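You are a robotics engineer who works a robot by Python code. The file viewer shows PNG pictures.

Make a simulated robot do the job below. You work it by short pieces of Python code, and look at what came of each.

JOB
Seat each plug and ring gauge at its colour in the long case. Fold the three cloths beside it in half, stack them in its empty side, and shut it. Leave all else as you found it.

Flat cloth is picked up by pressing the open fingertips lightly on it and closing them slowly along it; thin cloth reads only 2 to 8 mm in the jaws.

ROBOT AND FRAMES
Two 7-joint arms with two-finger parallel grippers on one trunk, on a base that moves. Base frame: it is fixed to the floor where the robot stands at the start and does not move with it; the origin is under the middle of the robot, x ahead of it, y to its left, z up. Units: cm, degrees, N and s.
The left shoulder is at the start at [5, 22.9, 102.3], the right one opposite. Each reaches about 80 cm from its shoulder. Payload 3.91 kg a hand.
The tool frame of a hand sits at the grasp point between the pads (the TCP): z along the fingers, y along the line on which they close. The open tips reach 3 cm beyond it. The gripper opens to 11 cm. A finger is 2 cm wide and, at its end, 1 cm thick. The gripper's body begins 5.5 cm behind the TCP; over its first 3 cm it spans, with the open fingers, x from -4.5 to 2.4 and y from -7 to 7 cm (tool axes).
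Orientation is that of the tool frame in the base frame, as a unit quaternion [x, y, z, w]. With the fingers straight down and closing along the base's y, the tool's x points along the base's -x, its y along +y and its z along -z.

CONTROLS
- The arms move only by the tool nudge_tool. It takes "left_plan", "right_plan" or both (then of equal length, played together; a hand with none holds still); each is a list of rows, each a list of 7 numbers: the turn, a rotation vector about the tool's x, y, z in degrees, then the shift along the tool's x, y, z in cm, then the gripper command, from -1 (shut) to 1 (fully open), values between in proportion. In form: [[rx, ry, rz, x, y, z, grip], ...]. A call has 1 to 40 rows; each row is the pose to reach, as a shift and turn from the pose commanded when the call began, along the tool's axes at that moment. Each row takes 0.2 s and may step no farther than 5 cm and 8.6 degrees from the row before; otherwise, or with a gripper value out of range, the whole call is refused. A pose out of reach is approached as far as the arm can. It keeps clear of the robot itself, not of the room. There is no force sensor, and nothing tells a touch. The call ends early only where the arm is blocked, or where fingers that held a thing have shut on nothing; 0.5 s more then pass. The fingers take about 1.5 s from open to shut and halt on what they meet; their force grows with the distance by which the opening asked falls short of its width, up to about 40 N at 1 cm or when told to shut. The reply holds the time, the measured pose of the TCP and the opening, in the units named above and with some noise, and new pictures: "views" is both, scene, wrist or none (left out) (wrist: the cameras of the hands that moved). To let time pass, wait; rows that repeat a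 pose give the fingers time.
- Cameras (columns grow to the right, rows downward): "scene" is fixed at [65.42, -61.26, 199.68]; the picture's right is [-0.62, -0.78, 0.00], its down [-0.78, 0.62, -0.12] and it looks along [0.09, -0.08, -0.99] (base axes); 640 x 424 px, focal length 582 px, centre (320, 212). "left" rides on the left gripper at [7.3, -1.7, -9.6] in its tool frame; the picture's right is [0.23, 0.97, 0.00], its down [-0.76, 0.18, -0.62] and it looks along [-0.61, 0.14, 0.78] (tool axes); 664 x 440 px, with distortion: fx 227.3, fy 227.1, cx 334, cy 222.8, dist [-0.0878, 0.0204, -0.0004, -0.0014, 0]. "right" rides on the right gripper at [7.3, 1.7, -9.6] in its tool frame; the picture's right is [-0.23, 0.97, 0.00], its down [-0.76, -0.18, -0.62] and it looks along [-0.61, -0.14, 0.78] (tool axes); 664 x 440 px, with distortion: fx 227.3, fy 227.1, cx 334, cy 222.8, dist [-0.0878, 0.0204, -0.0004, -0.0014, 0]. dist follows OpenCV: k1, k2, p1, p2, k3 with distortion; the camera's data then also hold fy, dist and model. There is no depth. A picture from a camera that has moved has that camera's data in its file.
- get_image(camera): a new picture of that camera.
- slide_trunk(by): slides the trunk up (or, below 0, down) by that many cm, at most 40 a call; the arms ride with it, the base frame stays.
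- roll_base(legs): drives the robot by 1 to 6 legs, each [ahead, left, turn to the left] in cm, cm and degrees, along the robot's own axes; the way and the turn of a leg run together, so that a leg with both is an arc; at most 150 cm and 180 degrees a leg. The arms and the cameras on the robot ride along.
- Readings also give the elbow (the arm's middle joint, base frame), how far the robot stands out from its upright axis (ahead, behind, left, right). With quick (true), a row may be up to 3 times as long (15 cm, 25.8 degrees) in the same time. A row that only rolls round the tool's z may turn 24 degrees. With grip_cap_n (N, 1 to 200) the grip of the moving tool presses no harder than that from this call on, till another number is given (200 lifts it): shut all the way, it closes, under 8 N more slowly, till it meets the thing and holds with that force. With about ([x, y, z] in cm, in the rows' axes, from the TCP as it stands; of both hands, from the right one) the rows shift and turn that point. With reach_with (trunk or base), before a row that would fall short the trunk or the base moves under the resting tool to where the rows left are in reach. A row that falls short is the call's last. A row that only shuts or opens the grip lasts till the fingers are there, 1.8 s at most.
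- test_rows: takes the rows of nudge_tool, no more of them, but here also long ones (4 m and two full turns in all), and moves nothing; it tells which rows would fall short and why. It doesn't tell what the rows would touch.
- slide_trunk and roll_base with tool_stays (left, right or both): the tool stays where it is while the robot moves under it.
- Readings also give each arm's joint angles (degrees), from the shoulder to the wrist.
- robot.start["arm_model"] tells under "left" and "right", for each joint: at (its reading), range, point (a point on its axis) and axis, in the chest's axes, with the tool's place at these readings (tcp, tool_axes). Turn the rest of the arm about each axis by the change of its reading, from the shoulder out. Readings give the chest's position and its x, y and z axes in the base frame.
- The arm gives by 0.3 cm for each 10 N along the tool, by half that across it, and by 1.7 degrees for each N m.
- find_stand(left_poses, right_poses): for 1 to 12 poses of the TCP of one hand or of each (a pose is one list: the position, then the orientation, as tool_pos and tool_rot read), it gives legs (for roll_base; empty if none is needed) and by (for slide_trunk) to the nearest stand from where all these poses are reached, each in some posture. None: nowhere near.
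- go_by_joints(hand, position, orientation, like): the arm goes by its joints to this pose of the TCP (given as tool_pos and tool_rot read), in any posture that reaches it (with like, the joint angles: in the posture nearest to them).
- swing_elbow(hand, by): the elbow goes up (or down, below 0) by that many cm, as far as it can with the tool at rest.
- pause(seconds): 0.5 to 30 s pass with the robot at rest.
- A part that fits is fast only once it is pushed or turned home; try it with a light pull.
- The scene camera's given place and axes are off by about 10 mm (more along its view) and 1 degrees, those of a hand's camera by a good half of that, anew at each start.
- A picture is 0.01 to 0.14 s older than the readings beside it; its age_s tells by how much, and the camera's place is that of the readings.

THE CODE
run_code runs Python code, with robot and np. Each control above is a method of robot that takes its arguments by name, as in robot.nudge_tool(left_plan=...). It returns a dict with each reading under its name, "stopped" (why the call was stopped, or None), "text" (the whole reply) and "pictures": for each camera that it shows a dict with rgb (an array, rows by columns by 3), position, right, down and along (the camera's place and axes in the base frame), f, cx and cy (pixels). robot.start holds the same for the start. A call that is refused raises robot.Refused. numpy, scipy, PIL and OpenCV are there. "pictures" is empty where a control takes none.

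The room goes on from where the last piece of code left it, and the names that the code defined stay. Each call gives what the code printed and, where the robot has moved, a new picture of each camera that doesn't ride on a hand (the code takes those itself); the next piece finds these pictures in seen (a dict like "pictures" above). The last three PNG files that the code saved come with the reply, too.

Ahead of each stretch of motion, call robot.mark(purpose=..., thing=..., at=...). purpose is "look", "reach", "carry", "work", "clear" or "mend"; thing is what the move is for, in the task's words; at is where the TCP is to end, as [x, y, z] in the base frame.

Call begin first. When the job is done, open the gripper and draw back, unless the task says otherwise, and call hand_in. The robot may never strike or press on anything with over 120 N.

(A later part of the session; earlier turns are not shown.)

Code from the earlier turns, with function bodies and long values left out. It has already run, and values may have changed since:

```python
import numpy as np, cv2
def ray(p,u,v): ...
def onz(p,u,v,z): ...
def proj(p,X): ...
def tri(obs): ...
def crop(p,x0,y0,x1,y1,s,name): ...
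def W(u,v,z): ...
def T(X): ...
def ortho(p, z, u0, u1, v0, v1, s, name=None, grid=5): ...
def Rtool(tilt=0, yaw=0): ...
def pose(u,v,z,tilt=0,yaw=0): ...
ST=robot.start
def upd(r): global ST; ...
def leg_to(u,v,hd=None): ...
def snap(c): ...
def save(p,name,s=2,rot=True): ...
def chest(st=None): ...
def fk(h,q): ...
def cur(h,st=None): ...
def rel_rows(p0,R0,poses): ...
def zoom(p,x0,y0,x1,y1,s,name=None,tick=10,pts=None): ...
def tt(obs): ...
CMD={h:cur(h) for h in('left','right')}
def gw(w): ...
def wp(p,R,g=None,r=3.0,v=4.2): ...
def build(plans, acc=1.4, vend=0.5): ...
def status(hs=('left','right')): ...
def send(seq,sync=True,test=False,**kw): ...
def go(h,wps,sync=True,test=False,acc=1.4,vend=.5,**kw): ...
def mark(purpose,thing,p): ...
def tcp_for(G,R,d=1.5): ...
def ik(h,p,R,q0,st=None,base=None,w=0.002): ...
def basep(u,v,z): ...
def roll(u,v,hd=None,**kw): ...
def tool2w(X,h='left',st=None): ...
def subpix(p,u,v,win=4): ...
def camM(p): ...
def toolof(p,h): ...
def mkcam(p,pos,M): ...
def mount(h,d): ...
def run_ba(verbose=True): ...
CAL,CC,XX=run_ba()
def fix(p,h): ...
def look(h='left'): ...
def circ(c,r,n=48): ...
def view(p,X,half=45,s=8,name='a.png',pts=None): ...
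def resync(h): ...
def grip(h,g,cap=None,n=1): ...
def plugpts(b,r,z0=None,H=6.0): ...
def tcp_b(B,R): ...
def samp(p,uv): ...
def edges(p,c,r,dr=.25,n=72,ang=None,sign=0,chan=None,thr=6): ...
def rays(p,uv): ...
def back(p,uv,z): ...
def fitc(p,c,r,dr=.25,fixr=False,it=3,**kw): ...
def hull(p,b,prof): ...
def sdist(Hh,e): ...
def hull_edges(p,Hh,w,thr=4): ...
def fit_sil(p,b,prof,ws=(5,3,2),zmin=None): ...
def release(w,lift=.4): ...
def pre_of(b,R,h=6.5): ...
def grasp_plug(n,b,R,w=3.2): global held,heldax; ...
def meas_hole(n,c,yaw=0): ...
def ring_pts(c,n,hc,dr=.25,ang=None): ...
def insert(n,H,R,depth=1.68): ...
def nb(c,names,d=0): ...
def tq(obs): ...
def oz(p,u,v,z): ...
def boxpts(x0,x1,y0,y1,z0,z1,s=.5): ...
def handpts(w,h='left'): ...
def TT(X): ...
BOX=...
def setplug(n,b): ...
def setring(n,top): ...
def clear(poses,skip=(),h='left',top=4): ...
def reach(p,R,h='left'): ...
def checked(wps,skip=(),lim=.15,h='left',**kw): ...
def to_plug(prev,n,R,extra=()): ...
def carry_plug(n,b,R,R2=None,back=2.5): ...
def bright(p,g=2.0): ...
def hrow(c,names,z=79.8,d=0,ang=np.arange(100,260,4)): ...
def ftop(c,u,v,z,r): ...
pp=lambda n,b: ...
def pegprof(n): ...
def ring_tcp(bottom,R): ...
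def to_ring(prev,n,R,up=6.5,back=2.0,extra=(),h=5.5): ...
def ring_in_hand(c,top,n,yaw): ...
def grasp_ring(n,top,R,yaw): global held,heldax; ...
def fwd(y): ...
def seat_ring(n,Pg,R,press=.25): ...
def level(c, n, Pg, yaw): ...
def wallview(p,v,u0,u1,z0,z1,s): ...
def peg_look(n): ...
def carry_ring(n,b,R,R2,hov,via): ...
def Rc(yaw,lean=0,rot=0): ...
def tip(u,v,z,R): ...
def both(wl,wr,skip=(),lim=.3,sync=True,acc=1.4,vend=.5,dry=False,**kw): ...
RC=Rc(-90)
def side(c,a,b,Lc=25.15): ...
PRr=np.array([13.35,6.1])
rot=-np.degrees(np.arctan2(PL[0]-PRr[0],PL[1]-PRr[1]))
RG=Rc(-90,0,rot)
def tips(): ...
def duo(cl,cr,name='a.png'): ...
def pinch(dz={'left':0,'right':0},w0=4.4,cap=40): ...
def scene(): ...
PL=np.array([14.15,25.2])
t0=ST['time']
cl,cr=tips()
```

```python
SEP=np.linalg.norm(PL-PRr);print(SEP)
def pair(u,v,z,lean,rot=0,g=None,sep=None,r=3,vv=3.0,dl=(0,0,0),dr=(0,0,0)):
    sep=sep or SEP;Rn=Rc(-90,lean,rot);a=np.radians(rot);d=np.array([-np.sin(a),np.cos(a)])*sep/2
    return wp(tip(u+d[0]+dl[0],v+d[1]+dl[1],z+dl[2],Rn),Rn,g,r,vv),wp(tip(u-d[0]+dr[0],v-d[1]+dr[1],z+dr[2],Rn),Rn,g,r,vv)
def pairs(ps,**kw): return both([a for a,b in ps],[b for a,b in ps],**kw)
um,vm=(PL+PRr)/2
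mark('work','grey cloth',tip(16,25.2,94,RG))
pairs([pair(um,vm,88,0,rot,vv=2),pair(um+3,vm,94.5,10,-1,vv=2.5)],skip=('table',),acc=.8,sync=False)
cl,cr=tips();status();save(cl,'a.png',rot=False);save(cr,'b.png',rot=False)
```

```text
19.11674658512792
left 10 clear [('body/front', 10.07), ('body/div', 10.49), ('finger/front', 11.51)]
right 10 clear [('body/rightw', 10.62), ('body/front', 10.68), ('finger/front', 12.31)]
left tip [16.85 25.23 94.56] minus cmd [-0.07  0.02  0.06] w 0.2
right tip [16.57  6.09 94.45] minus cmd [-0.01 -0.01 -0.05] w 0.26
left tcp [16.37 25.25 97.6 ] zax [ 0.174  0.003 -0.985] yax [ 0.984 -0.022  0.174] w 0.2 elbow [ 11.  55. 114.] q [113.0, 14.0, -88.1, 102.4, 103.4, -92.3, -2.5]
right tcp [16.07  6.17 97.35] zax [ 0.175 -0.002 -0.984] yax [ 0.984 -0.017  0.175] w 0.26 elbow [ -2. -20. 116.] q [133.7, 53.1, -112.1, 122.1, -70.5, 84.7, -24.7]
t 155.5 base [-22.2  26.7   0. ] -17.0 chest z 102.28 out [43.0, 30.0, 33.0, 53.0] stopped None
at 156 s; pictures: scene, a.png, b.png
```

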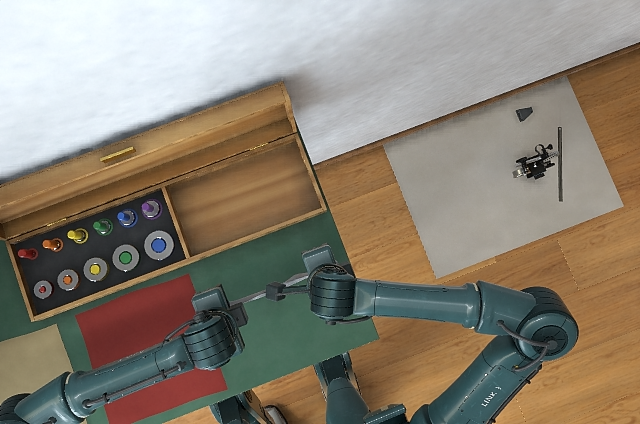

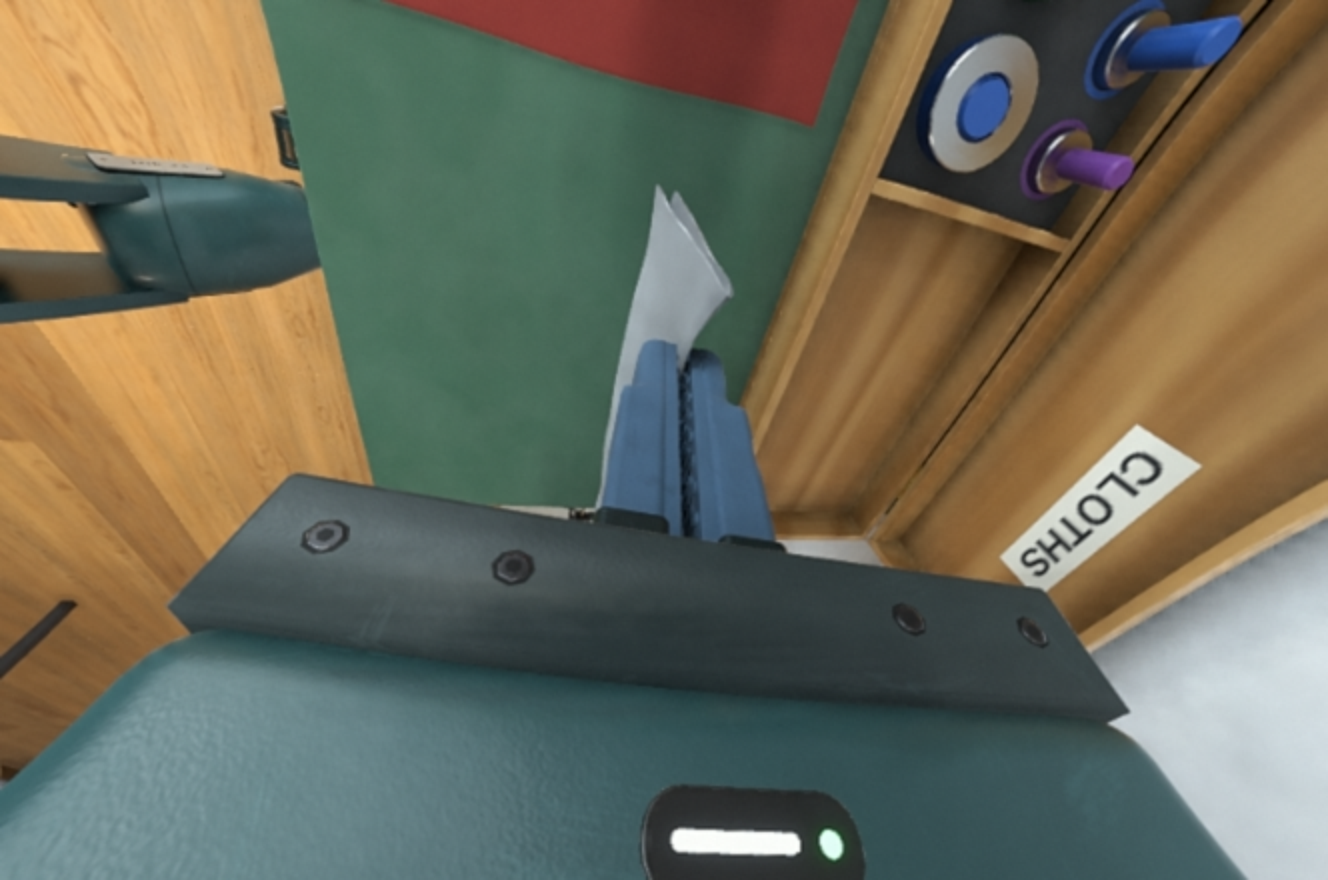

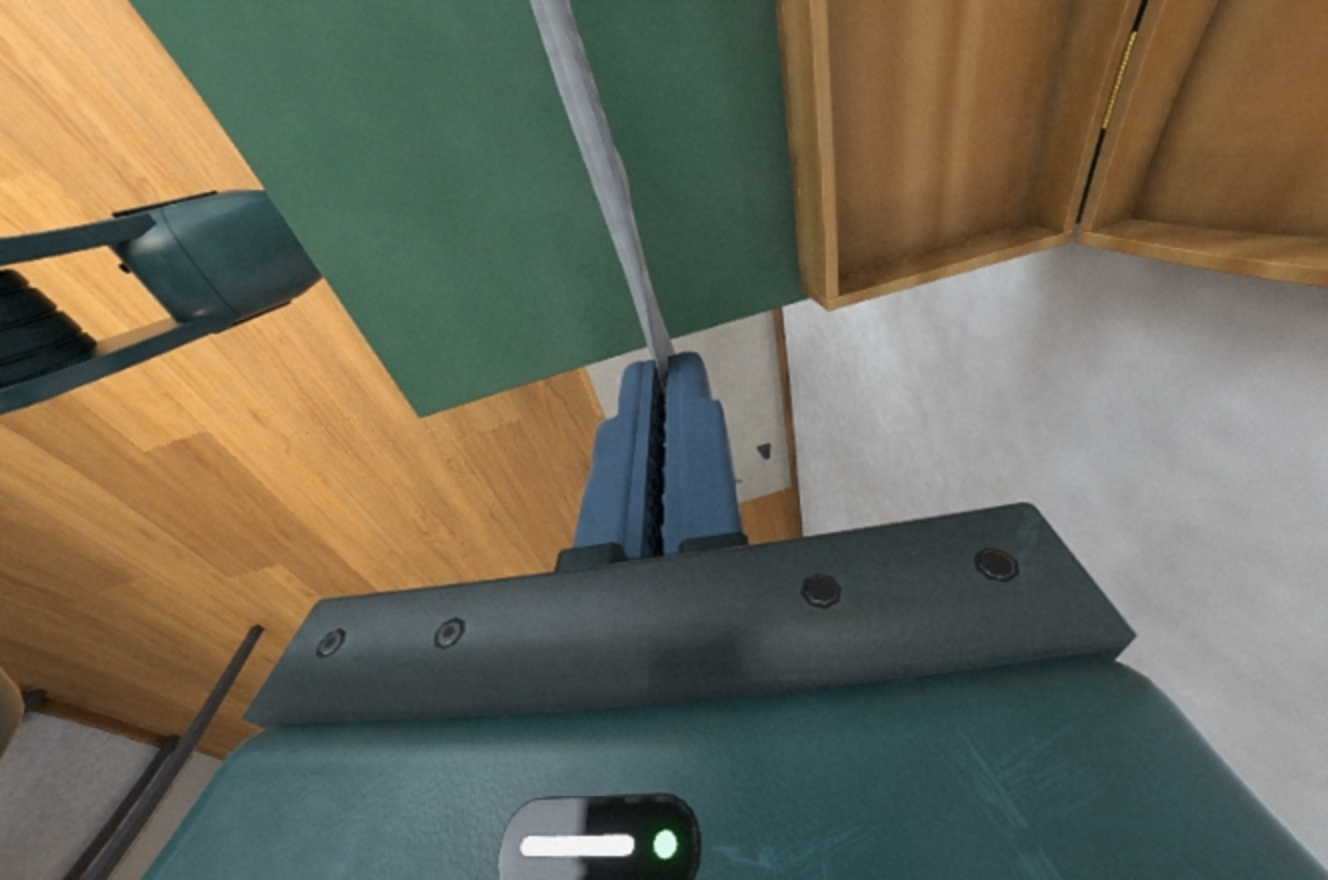

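```python
print('R',oz(cr,838,292,81.8),oz(cr,1068,228,81.8),'L',oz(cl,872,194,81.9),oz(cl,1062,251,81.9))
mark('carry','grey cloth',tip(33,25.3,80,Rc(-90,32)))
pairs([pair(38,15.75,94.8,25,-1.5,r=3),pair(42.2,15.75,90.8,30,-1.5,vv=1.5)],acc=.8,sync=False,lim=1)
cl,cr=tips();status();save(cl,'a.png',rot=False);save(cr,'b.png',rot=False)
```

```text
R [28.43  1.4  81.8 ] [44.46  1.21 81.8 ] L [29.07 30.39 81.9 ] [44.3 30.3 81.9]
left 12 clear [('body/lidtop', 3.11), ('finger/lidtop', 4.55), ('finger/lidback', 5.31)]
right 12 clear [('body/lidtop', 3.58), ('body/lidR', 4.22), ('finger/lidR', 4.35)]
left tip [42.39 25.34 90.81] minus cmd [-0.06  0.03  0.01] w 0.2
right tip [41.92  6.16 90.75] minus cmd [-0.03 -0.03 -0.05] w 0.26
left tcp [40.91 25.4  93.47] zax [ 0.502 -0.012 -0.865] yax [ 0.864 -0.023  0.502] w 0.2 elbow [ 13.  49. 109.] q [103.1, 3.4, -97.7, 60.3, 79.5, -73.7, -32.0]
right tcp [40.44  6.31 93.31] zax [ 0.498 -0.011 -0.867] yax [ 0.867 -0.024  0.498] w 0.26 elbow [  7. -12. 113.] q [115.1, 33.7, -115.8, 81.6, -90.6, 61.8, -39.3]
t 158.9 base [-22.2  26.7   0. ] -17.0 chest z 102.3 out [66.0, 30.0, 30.0, 46.0] stopped None
at 159 s; pictures: scene, a.png, b.png
```

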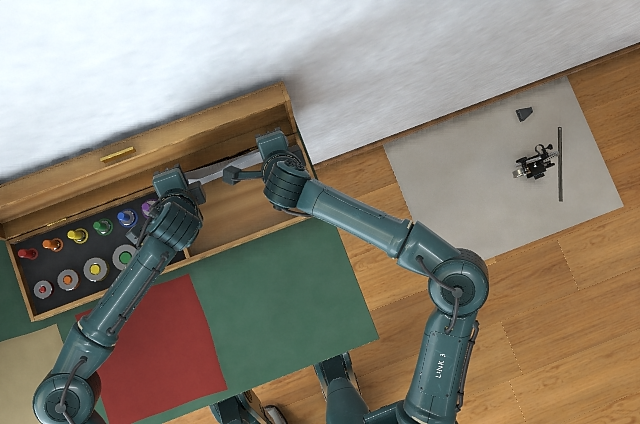

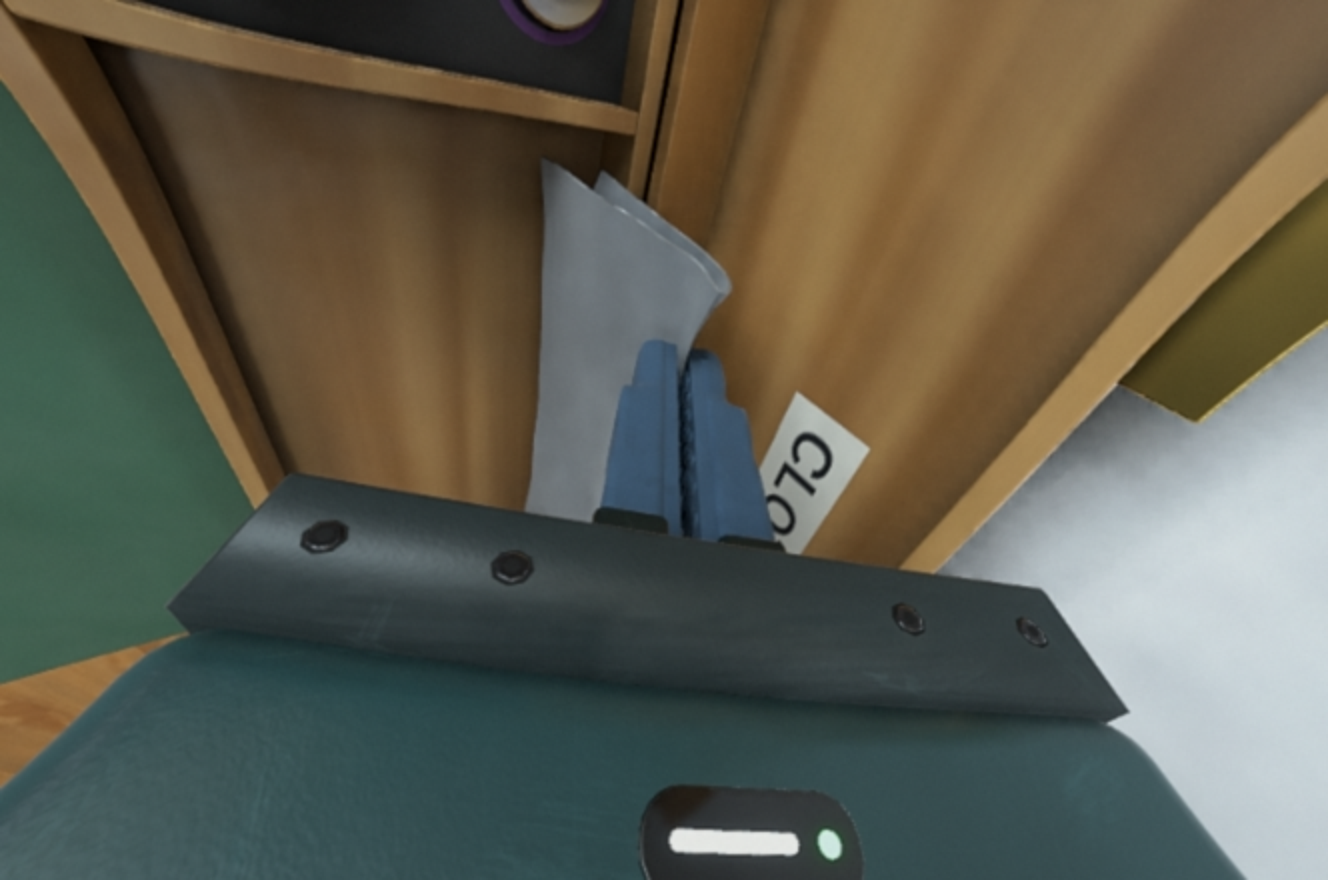

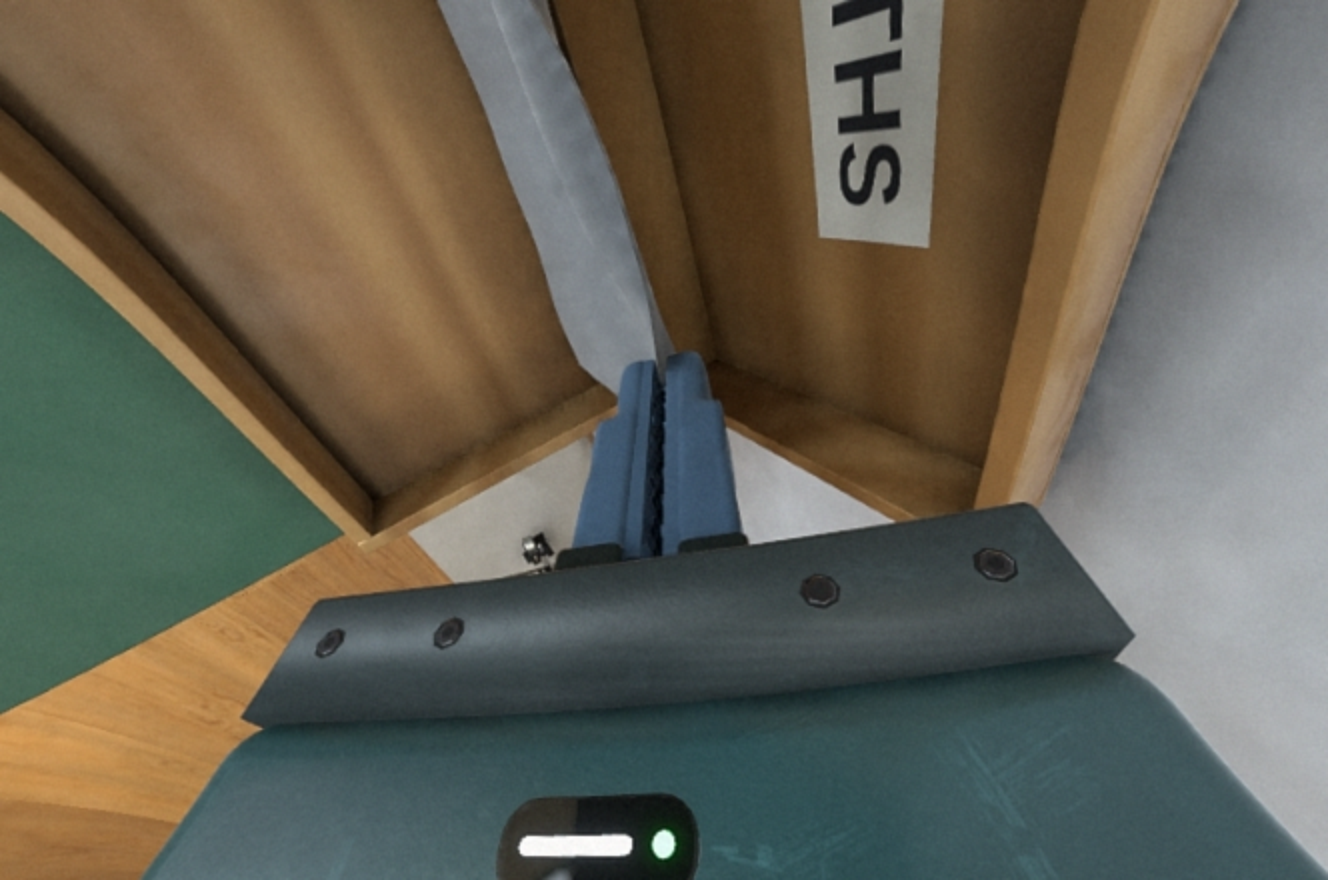

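```python
for z in(79.5,80.2,81): print(z,oz(cl,542,158,z),oz(cl,603,170,z),'R',oz(cr,577,362,z),oz(cr,545,290,z))
print('back inner',oz(cl,635,134,81.9),'front inner',oz(cl,8,25,81.9),'floor front',oz(cl,92,42,78.7),'floor back',oz(cl,605,140,78.7),'R front floor',oz(cr,375,500,78.7),oz(cr,375,532,81.8))
BOX['front']=(27.9,29.0,0.3,64.8,77,81.9)
for lean,u,z in[(30,33,80),(30,33,80.5),(35,33,80.5),(40,33,81),(35,32.5,81),(25,32.5,80)]:
    a,b=pair(u,15.75,z,lean,-1.5)
    print(lean,u,z,[clear([(a['p'],a['R'],gw(w))],('table',),'left',2) for w in(1.5,2.5)])
```

```text
79.5 [41.45 29.01 79.5 ] [44.24 28.84 79.5 ] R [41.51  3.04 79.5 ] [41.47  7.24 79.5 ]
80.2 [41.24 29.12 80.2 ] [43.93 28.95 80.2 ] R [41.39  3.37 80.2 ] [41.35  7.44 80.2 ]
81 [40.99 29.25 81.  ] [43.58 29.08 81.  ] R [41.24  3.74 81.  ] [41.21  7.66 81.  ]
back inner [44.35 30.67 81.9 ] front inner [28.65 30.52 81.9 ] floor front [28.86 30.33 78.7 ] floor back [44.52 29.95 78.7 ] R front floor [28.63  0.94 78.7 ] [28.75  1.09 81.8 ]
30 33 80 [[('finger/front', 0.35), ('finger/div', 4.1)], [('finger/front', 0.0), ('finger/div', 4.08)]]
30 33 80.5 [[('finger/front', 0.56), ('finger/div', 4.11)], [('finger/front', 0.11), ('finger/div', 4.09)]]
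35 33 80.5 [[('finger/front', 0.3), ('finger/div', 4.1)], [('finger/front', -0.11), ('finger/div', 4.08)]]
40 33 81 [[('finger/front', 0.26), ('finger/div', 4.1)], [('finger/front', -0.15), ('finger/div', 4.08)]]
35 32.5 81 [[('finger/front', 0.14), ('finger/div', 4.11)], [('finger/front', -0.18), ('finger/div', 4.09)]]
25 32.5 80 [[('finger/front', 0.21), ('finger/div', 4.11)], [('finger/front', -0.13), ('finger/div', 4.09)]]
at 159 s; pictures: none, as the robot has not moved
```

```python
pairs([pair(44.1,15.75,90.4,30,-1,r=.6,vv=1),pair(43.0,15.75,88.9,30,-1,r=1.5,vv=1),pair(38.2,15.75,85.0,30,-1,vv=1.3)],acc=.6,sync=False,lim=.7)
cl,cr=tips();save(cl,'a.png',rot=False);save(cr,'b.png',rot=False)
```

```text
left 10 clear [('body/lidtop', 1.67), ('finger/lidtop', 3.9), ('finger/lidback', 4.08)]
right 10 clear [('body/lidtop', 2.01), ('body/lidR', 2.97), ('finger/lidR', 3.79)]
left tip [38.36 25.41 84.97] minus cmd [-0.01  0.1  -0.03] w 0.2
right tip [38.07  6.17 84.95] minus cmd [ 0.04 -0.02 -0.05] w 0.26
at 163 s; pictures: scene, a.png, b.png
```

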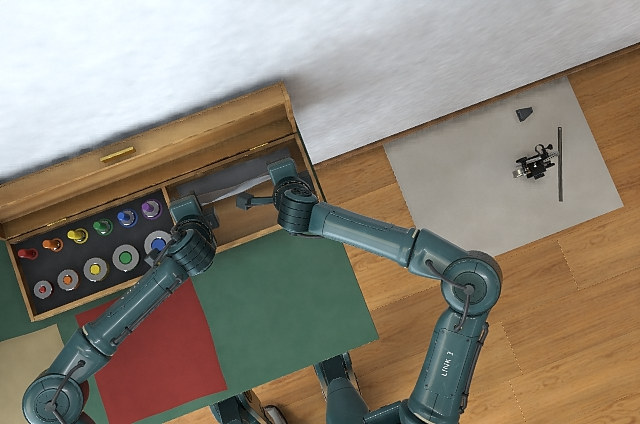

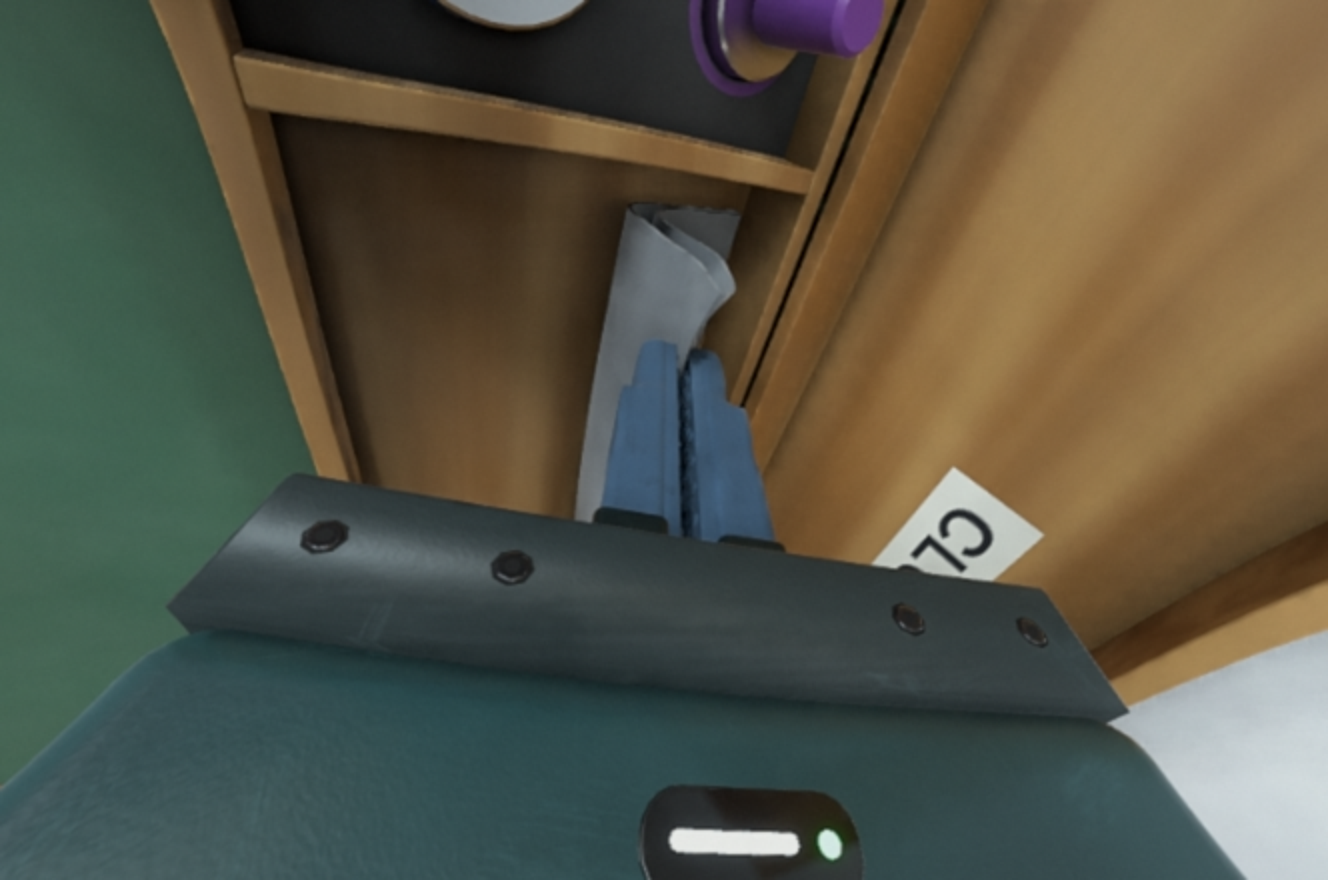

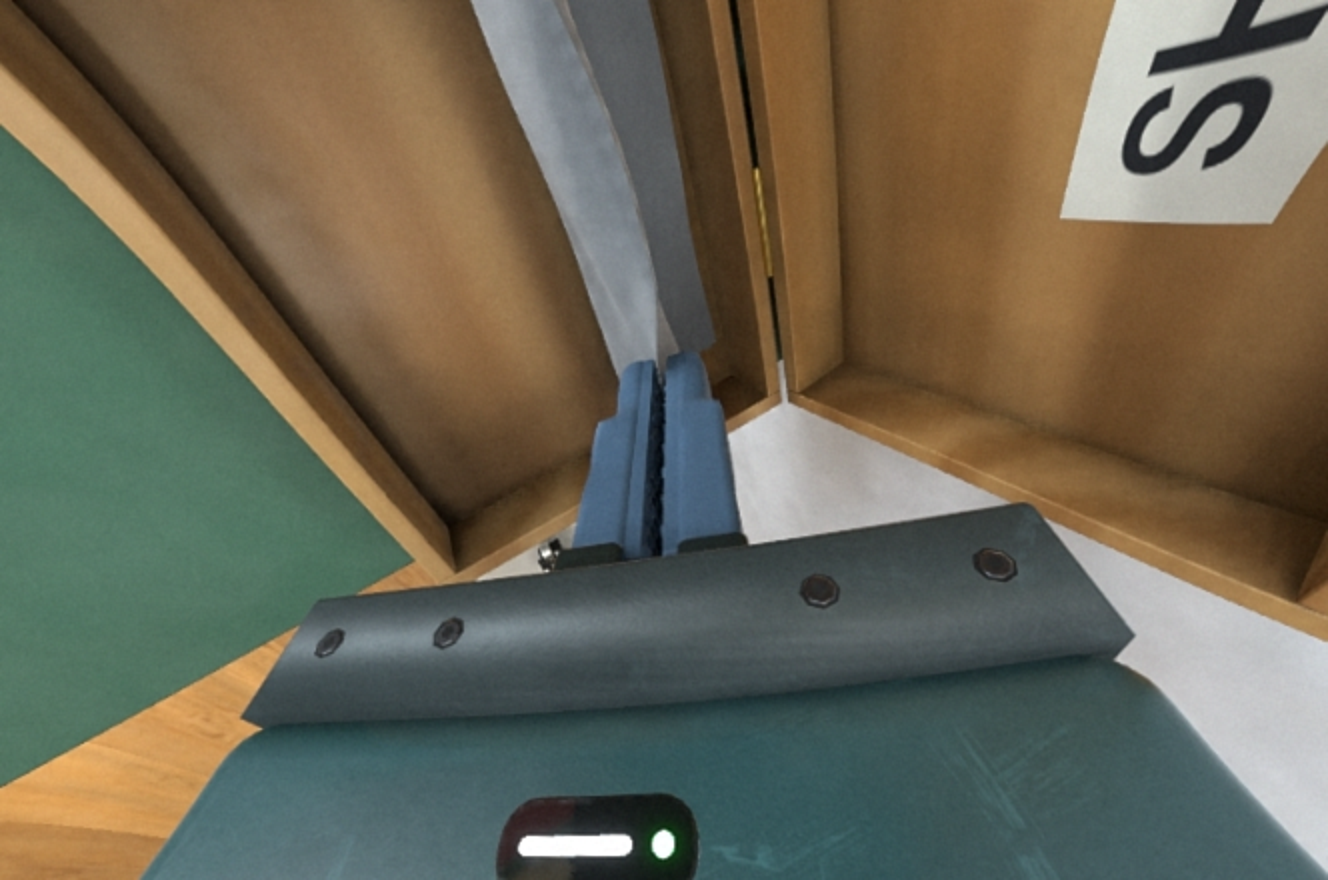

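```python
pairs([pair(34.6,15.75,81.4,30,-1,r=1,vv=1.3),pair(33.2,15.75,80.3,29,-1,vv=.8)],acc=.6,sync=False,lim=.3)
cl,cr=tips();save(cl,'a.png',rot=False);save(cr,'b.png',rot=False)
```

```text
left 7 clear [('finger/front', 0.63), ('finger/table', 1.95), ('finger/div', 4.13)]
right 7 clear [('finger/front', 0.34), ('finger/table', 1.95), ('finger/rightw', 3.74)]
left tip [33.3  25.41 80.31] minus cmd [-0.07  0.1   0.01] w 0.2
right tip [33.06  6.19 80.28] minus cmd [ 0.03 -0.   -0.02] w 0.26
at 165 s; pictures: scene, a.png, b.png
```

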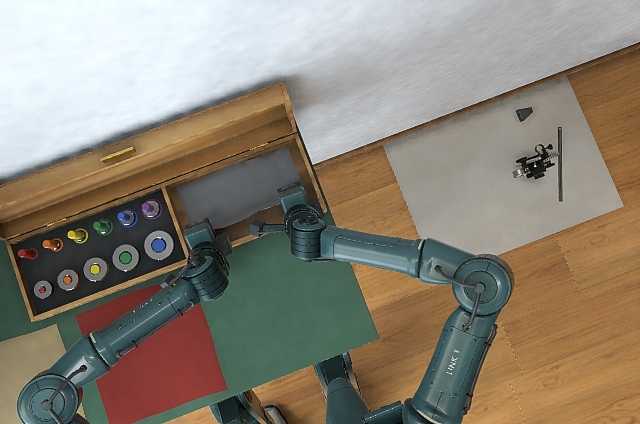

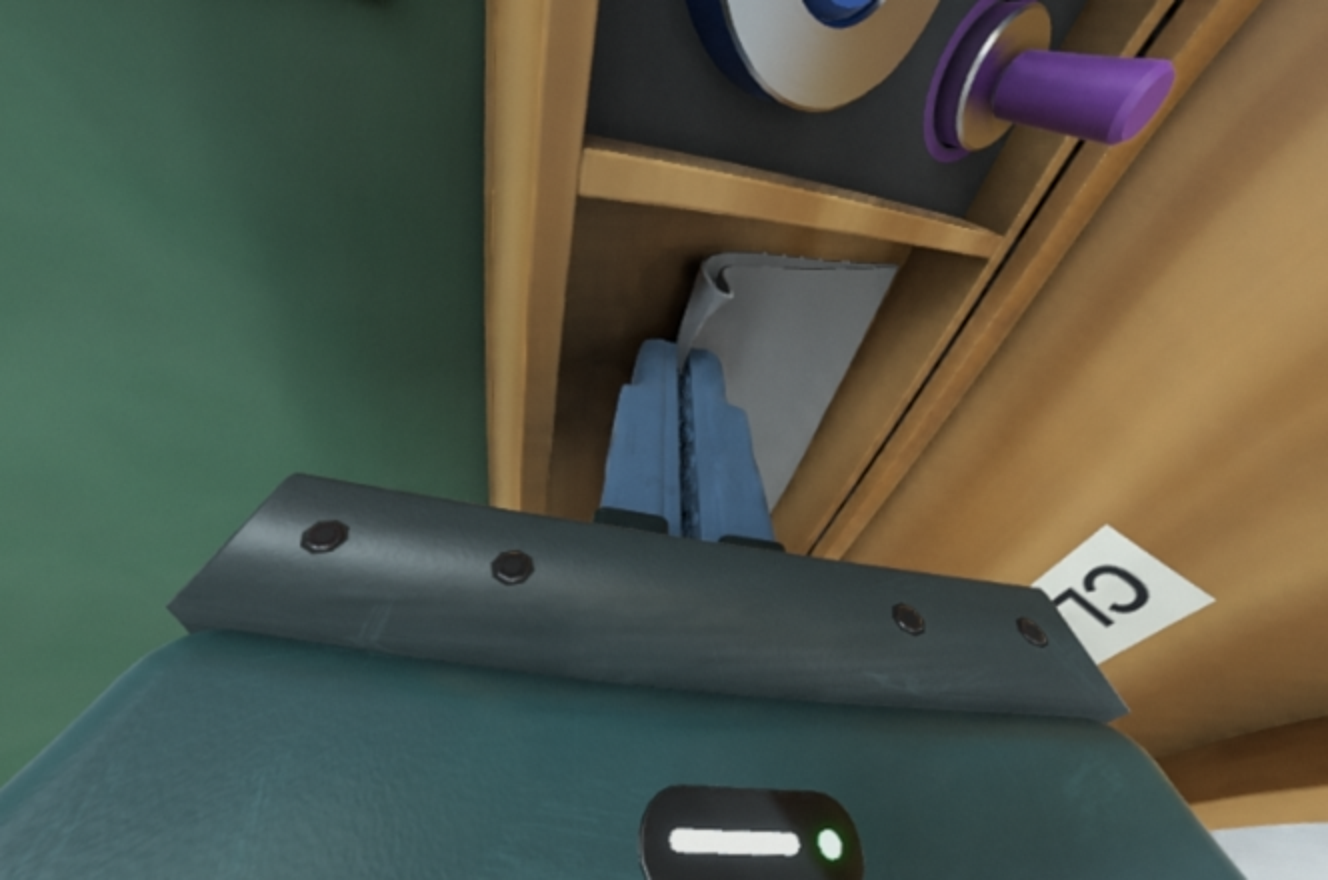

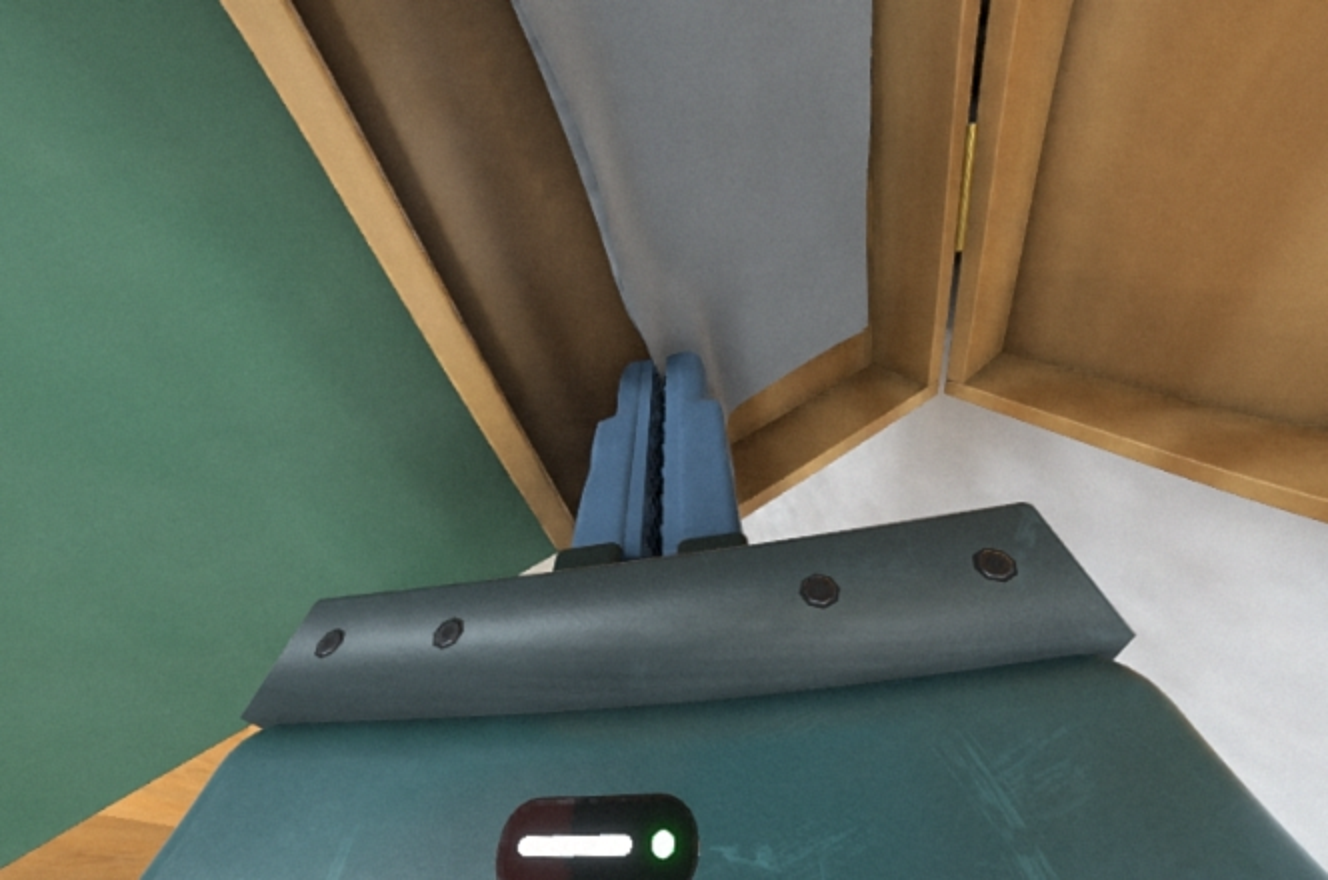

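```python
BOX['front']=(27.9,28.8,0.3,64.8,77,81.9)
for lean,u,z in[(14,31.7,80.2),(14,31.7,80.5),(10,31.6,80.3),(18,31.8,80.5)]:
    a,b=pair(u,15.75,z,lean,-.5)
    print(lean,u,z,[clear([(b['p'],b['R'],gw(w))],('table',),'right',1) for w in(1.5,2.0)])
pairs([pair(31.7,15.75,80.3,13,-.5,vv=1.5)],acc=.6,sync=False,lim=.15)
cl,cr=tips();save(cl,'a.png',rot=False);save(cr,'b.png',rot=False)
```

```text
14 31.7 80.2 [[('finger/front', 0.05)], [('finger/front', -0.01)]]
14 31.7 80.5 [[('finger/front', 0.35)], [('finger/front', 0.29)]]
10 31.6 80.3 [[('finger/front', 0.35)], [('finger/front', 0.3)]]
18 31.8 80.5 [[('finger/front', 0.14)], [('finger/front', 0.06)]]
left 7 clear [('finger/front', 0.22), ('finger/table', 1.99), ('finger/div', 4.14)]
right 7 clear [('finger/front', 0.15), ('finger/table', 1.99), ('finger/rightw', 3.74)]
Traceback (most recent call last):
  File "code73", line 6, in <module>
    pairs([pair(31.7,15.75,80.3,13,-.5,vv=1.5)],acc=.6,sync=False,lim=.15)
    ~~~~~^^^^^^^^^^^^^^^^^^^^^^^^^^^^^^^^^^^^^^^^^^^^^^^^^^^^^^^^^^^^^^^^^
  File "code68", line 6, in pairs
    def pairs(ps,**kw): return both([a for a,b in ps],[b for a,b in ps],**kw)
                               ~~~~^^^^^^^^^^^^^^^^^^^^^^^^^^^^^^^^^^^^^^^^^^
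  File "code61", line 5, in both
    cl=clear(seq[h][::2]+seq[h][-1:],skip,h,3);print(h,len(seq[h]),'clear',cl);assert cl[0][1]>lim
                                                                                      ^^^^^^^^^^^^
AssertionError
at 165 s; pictures: none, as the robot has not moved
```

```python
pairs([pair(31.7,15.75,80.45,11,-.5,vv=1.5)],acc=.6,sync=False,lim=.25)
cl,cr=tips();save(cl,'a.png',rot=False);save(cr,'b.png',rot=False)
```

```text
left 8 clear [('finger/front', 0.43), ('finger/table', 2.0), ('finger/div', 4.14)]
right 8 clear [('finger/front', 0.3), ('finger/table', 2.0), ('finger/rightw', 3.74)]
left tip [31.71 25.33 80.53] minus cmd [-0.07  0.03  0.08] w 0.2
right tip [31.58  6.27 80.46] minus cmd [-0.03  0.08  0.01] w 0.26
at 167 s; pictures: scene, a.png, b.png
```

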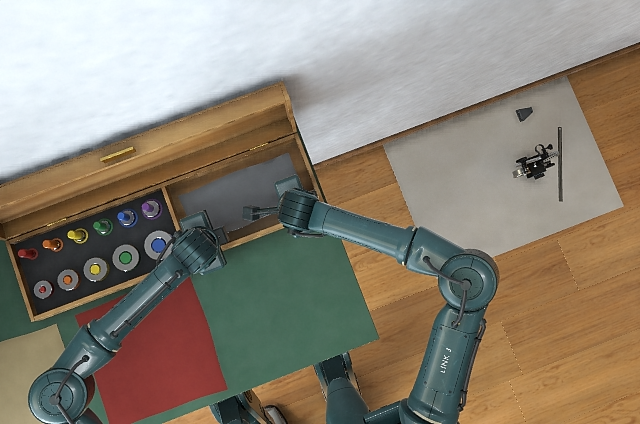

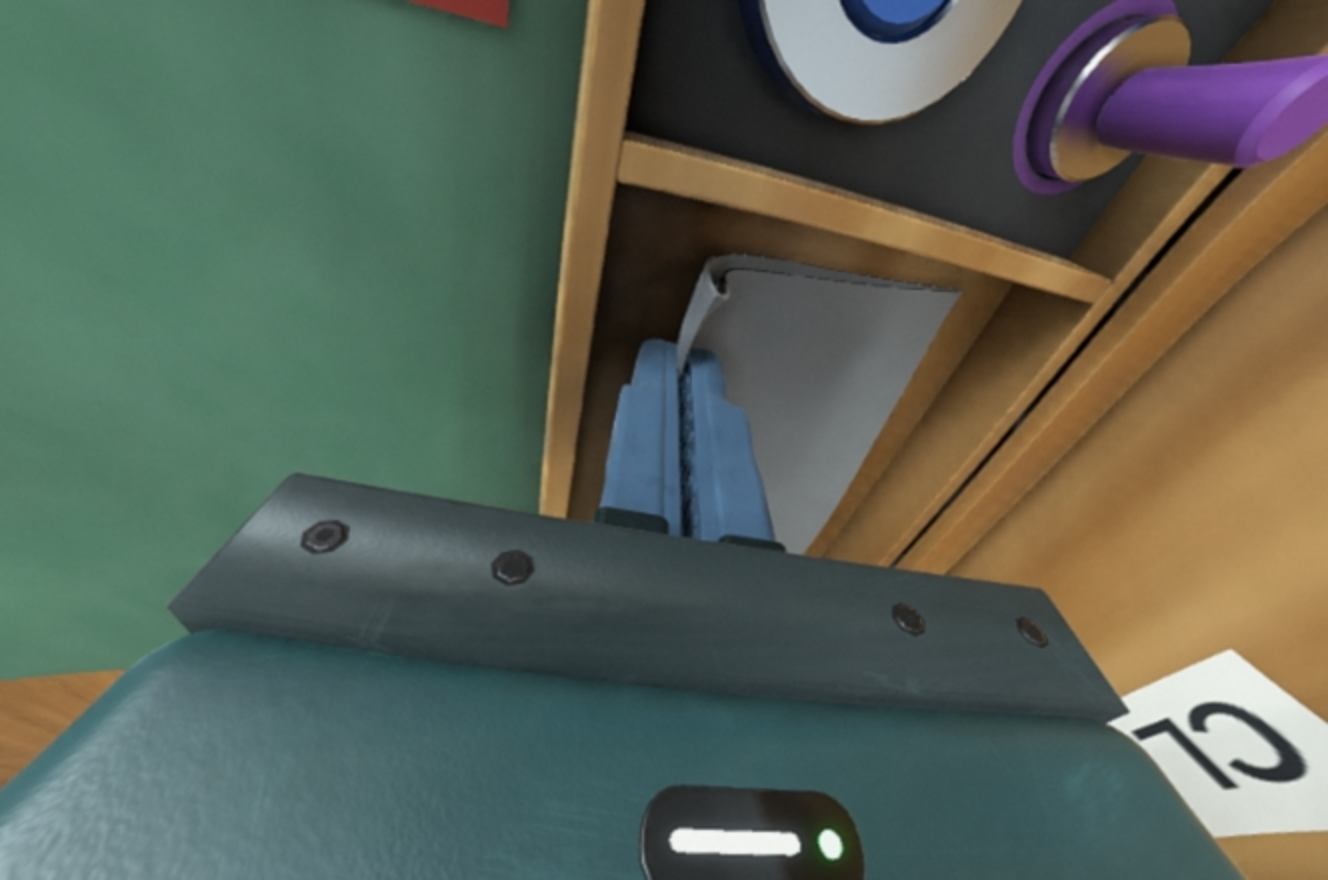

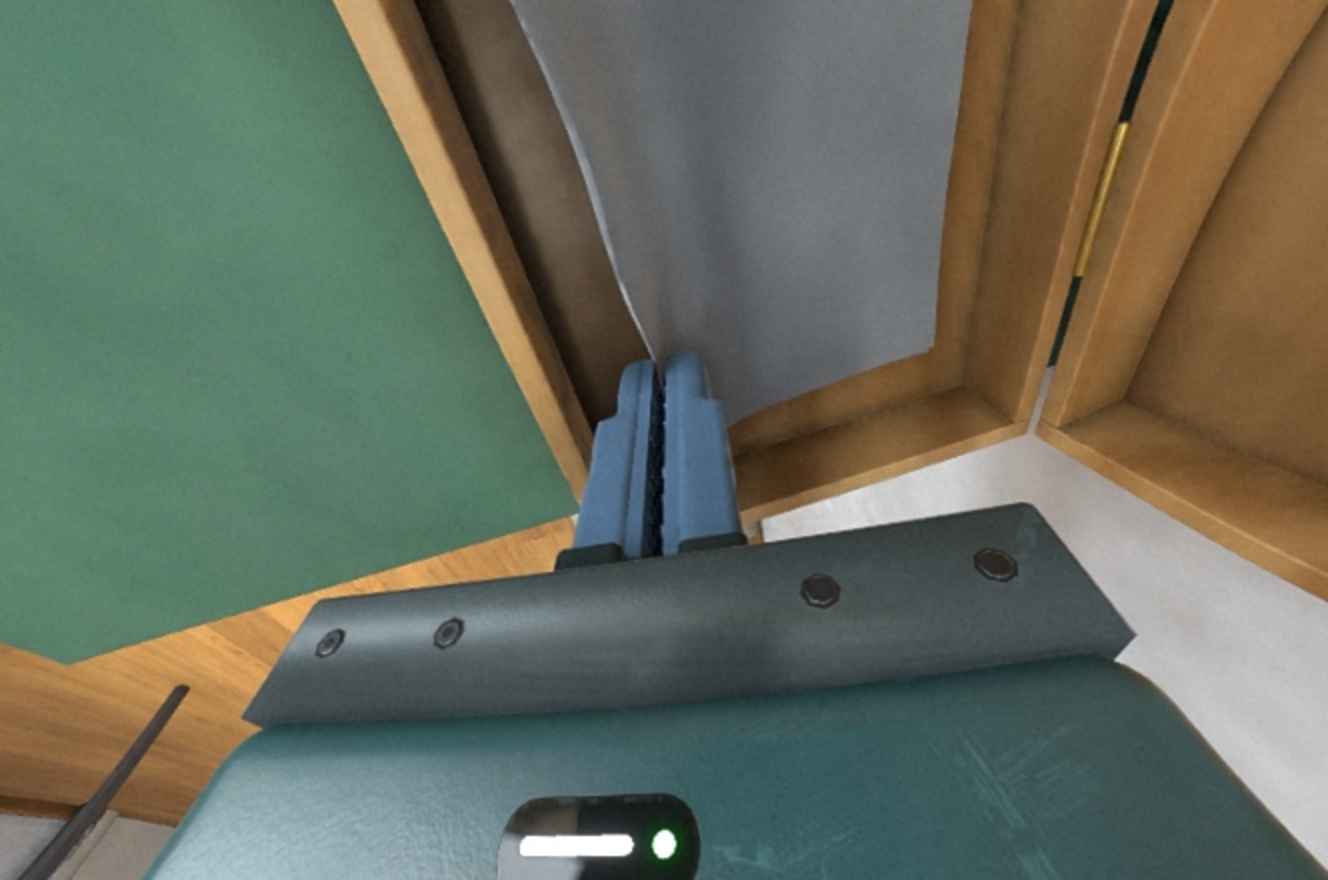

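```python
def open_both(w,dz=0):
    return send({h:[(CMD[h][0]+[0,0,dz],CMD[h][1],gw(w))] for h in('left','right')},sync=False)
mark('clear','grey cloth',tip(27,27,87,RC))
open_both(2.0,.1);print(ST['left_grip_width'],ST['right_grip_width'])
cl,cr=tips();duo(cl,cr,'c.png')
pairs([pair(31.5,15.75,85,11,-.5,gw(2.2),vv=1.5,r=1.5),pair(28,18,88,8,-.5,gw(3),vv=2.5)],lim=.25)
cl,cr=tips();save(cl,'a.png',rot=False);ortho(scene(),78.9,24,50,-4,36,28,'b.png',2);
```

```text
2.0 1.97
left tip [31.71 25.37 80.52] minus cmd [-0.08  0.06 -0.03] w 2.0
right tip [31.57  6.27 80.55] minus cmd [-0.04  0.08  0.  ] w 1.97
left 7 clear [('finger/front', 0.81), ('finger/table', 3.84), ('finger/div', 4.27)]
right 7 clear [('finger/front', 0.65), ('finger/rightw', 3.8), ('finger/table', 3.84)]
left tip [28.02 27.62 88.01] minus cmd [-0.04 -0.06 -0.04] w 3.1
right tip [27.93  8.46 88.  ] minus cmd [ 0.01 -0.1   0.04] w 2.87
at 170 s; pictures: scene, c.png, a.png, b.png
```

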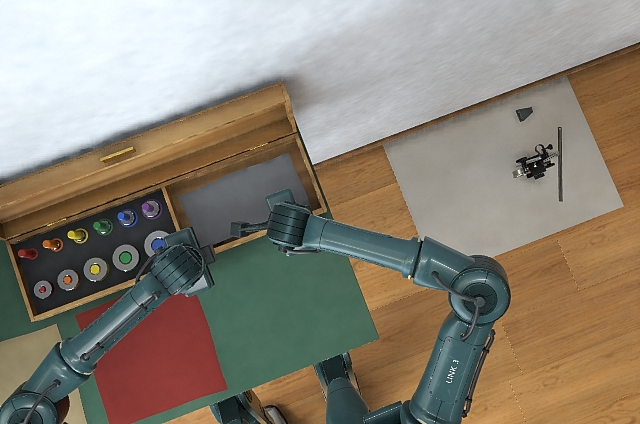

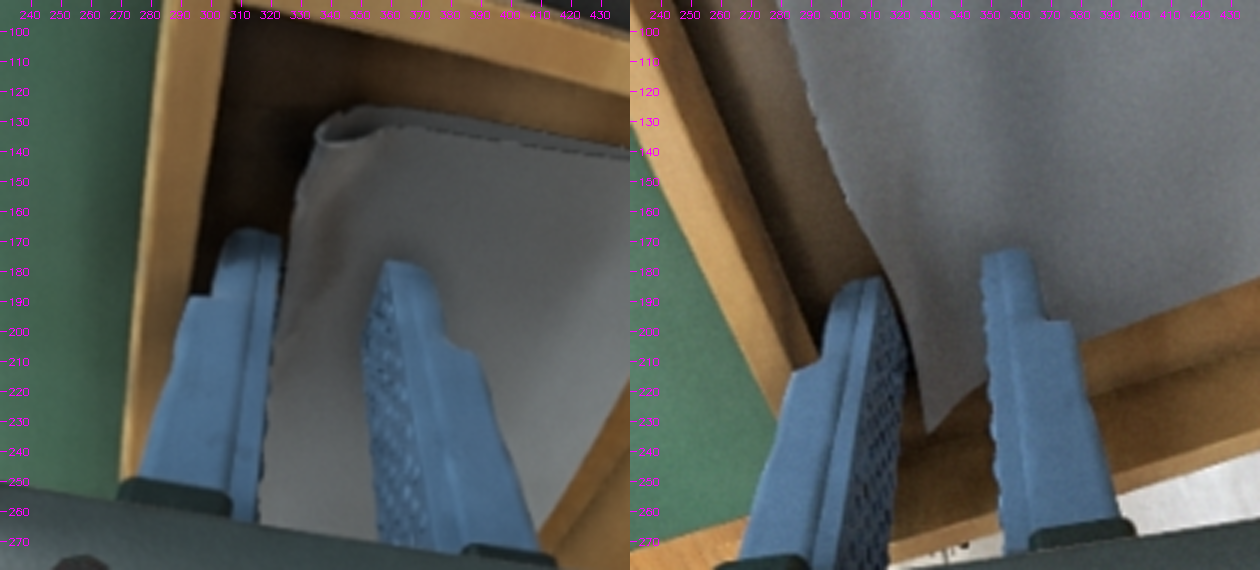

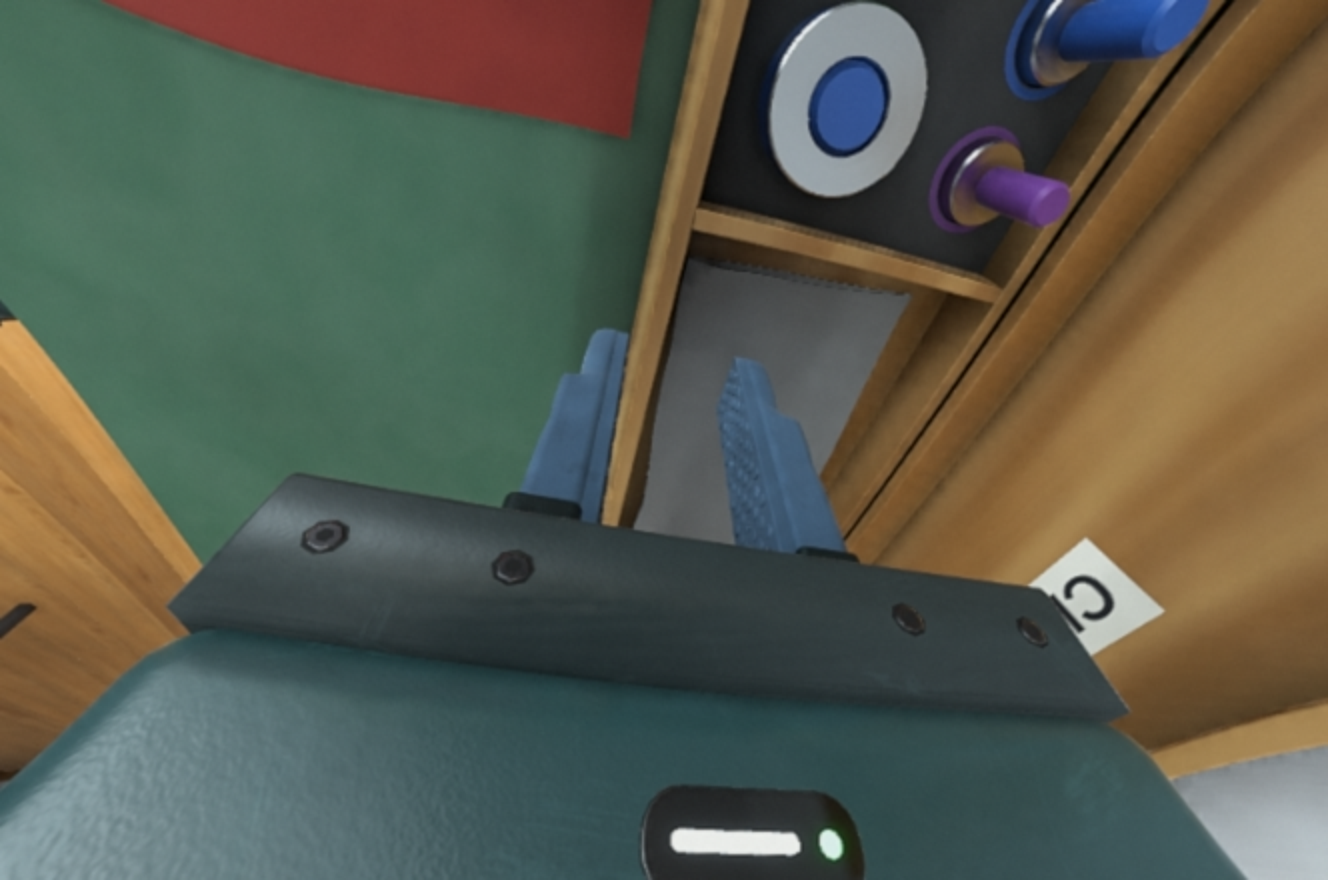

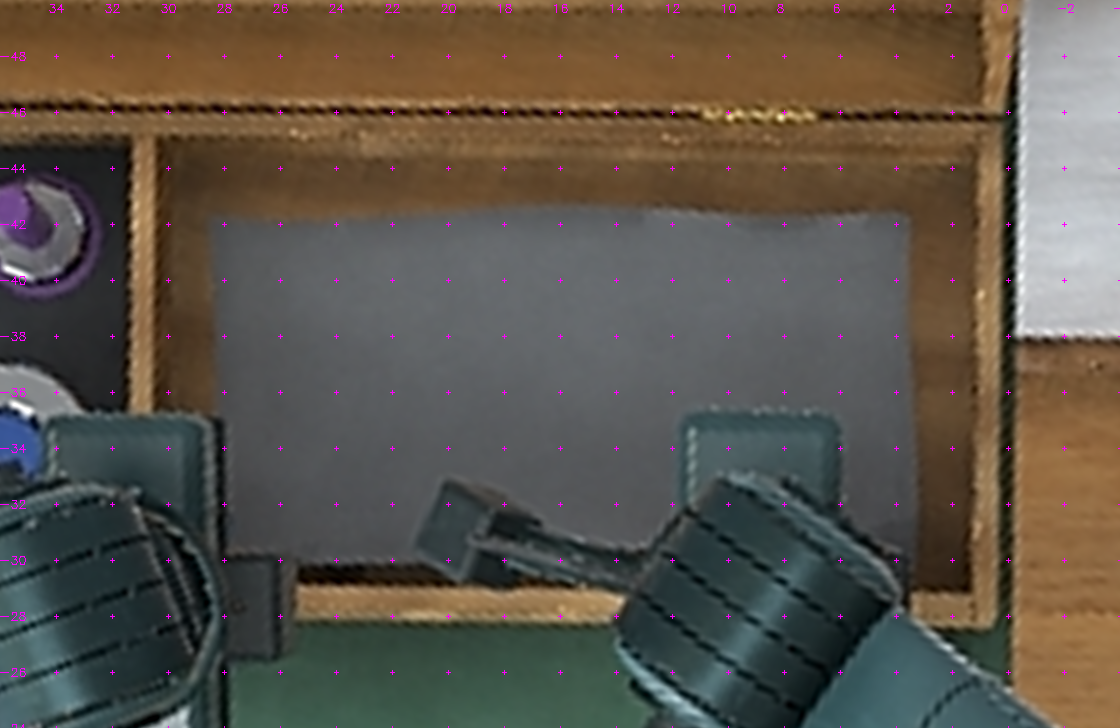

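```python
mark('reach','red cloth',tip(14.4,54.9,77.8,RG))
SEP=19.1
pairs([pair(20,33,87.5,3,-1.5,gw(5.6),r=8,vv=4),pair(14.1,45.4,83.0,0,-1.8,gw(5.6),vv=4)])
cl=resync('left');cr=resync('right');status();save(cl,'a.png',rot=False);save(cr,'b.png',rot=False)
```

```text
left 10 clear [('finger/table', 5.5), ('finger/front', 6.2), ('finger/div', 6.61)]
right 10 clear [('finger/table', 5.5), ('finger/front', 6.19), ('finger/div', 8.25)]
left tcp [14.3  54.86 85.89] zax [ 0.005 -0.006 -1.   ] yax [ 1.    -0.029  0.005] w 5.51 elbow [ -5.  78. 105.] q [102.8, 70.0, -99.2, 124.2, 95.1, -89.5, -37.8]
right tcp [13.8  35.89 85.9 ] zax [-0.003 -0.    -1.   ] yax [ 0.999 -0.032 -0.003] w 5.57 elbow [ 11.   7. 114.] q [113.5, -3.1, -108.2, 93.4, -66.2, 70.7, 0.4]
t 172.1 base [-22.2  26.6   0. ] -17.0 chest z 102.3 out [42.0, 30.0, 58.0, 30.0] stopped None
at 172 s; pictures: scene, a.png, b.png
```

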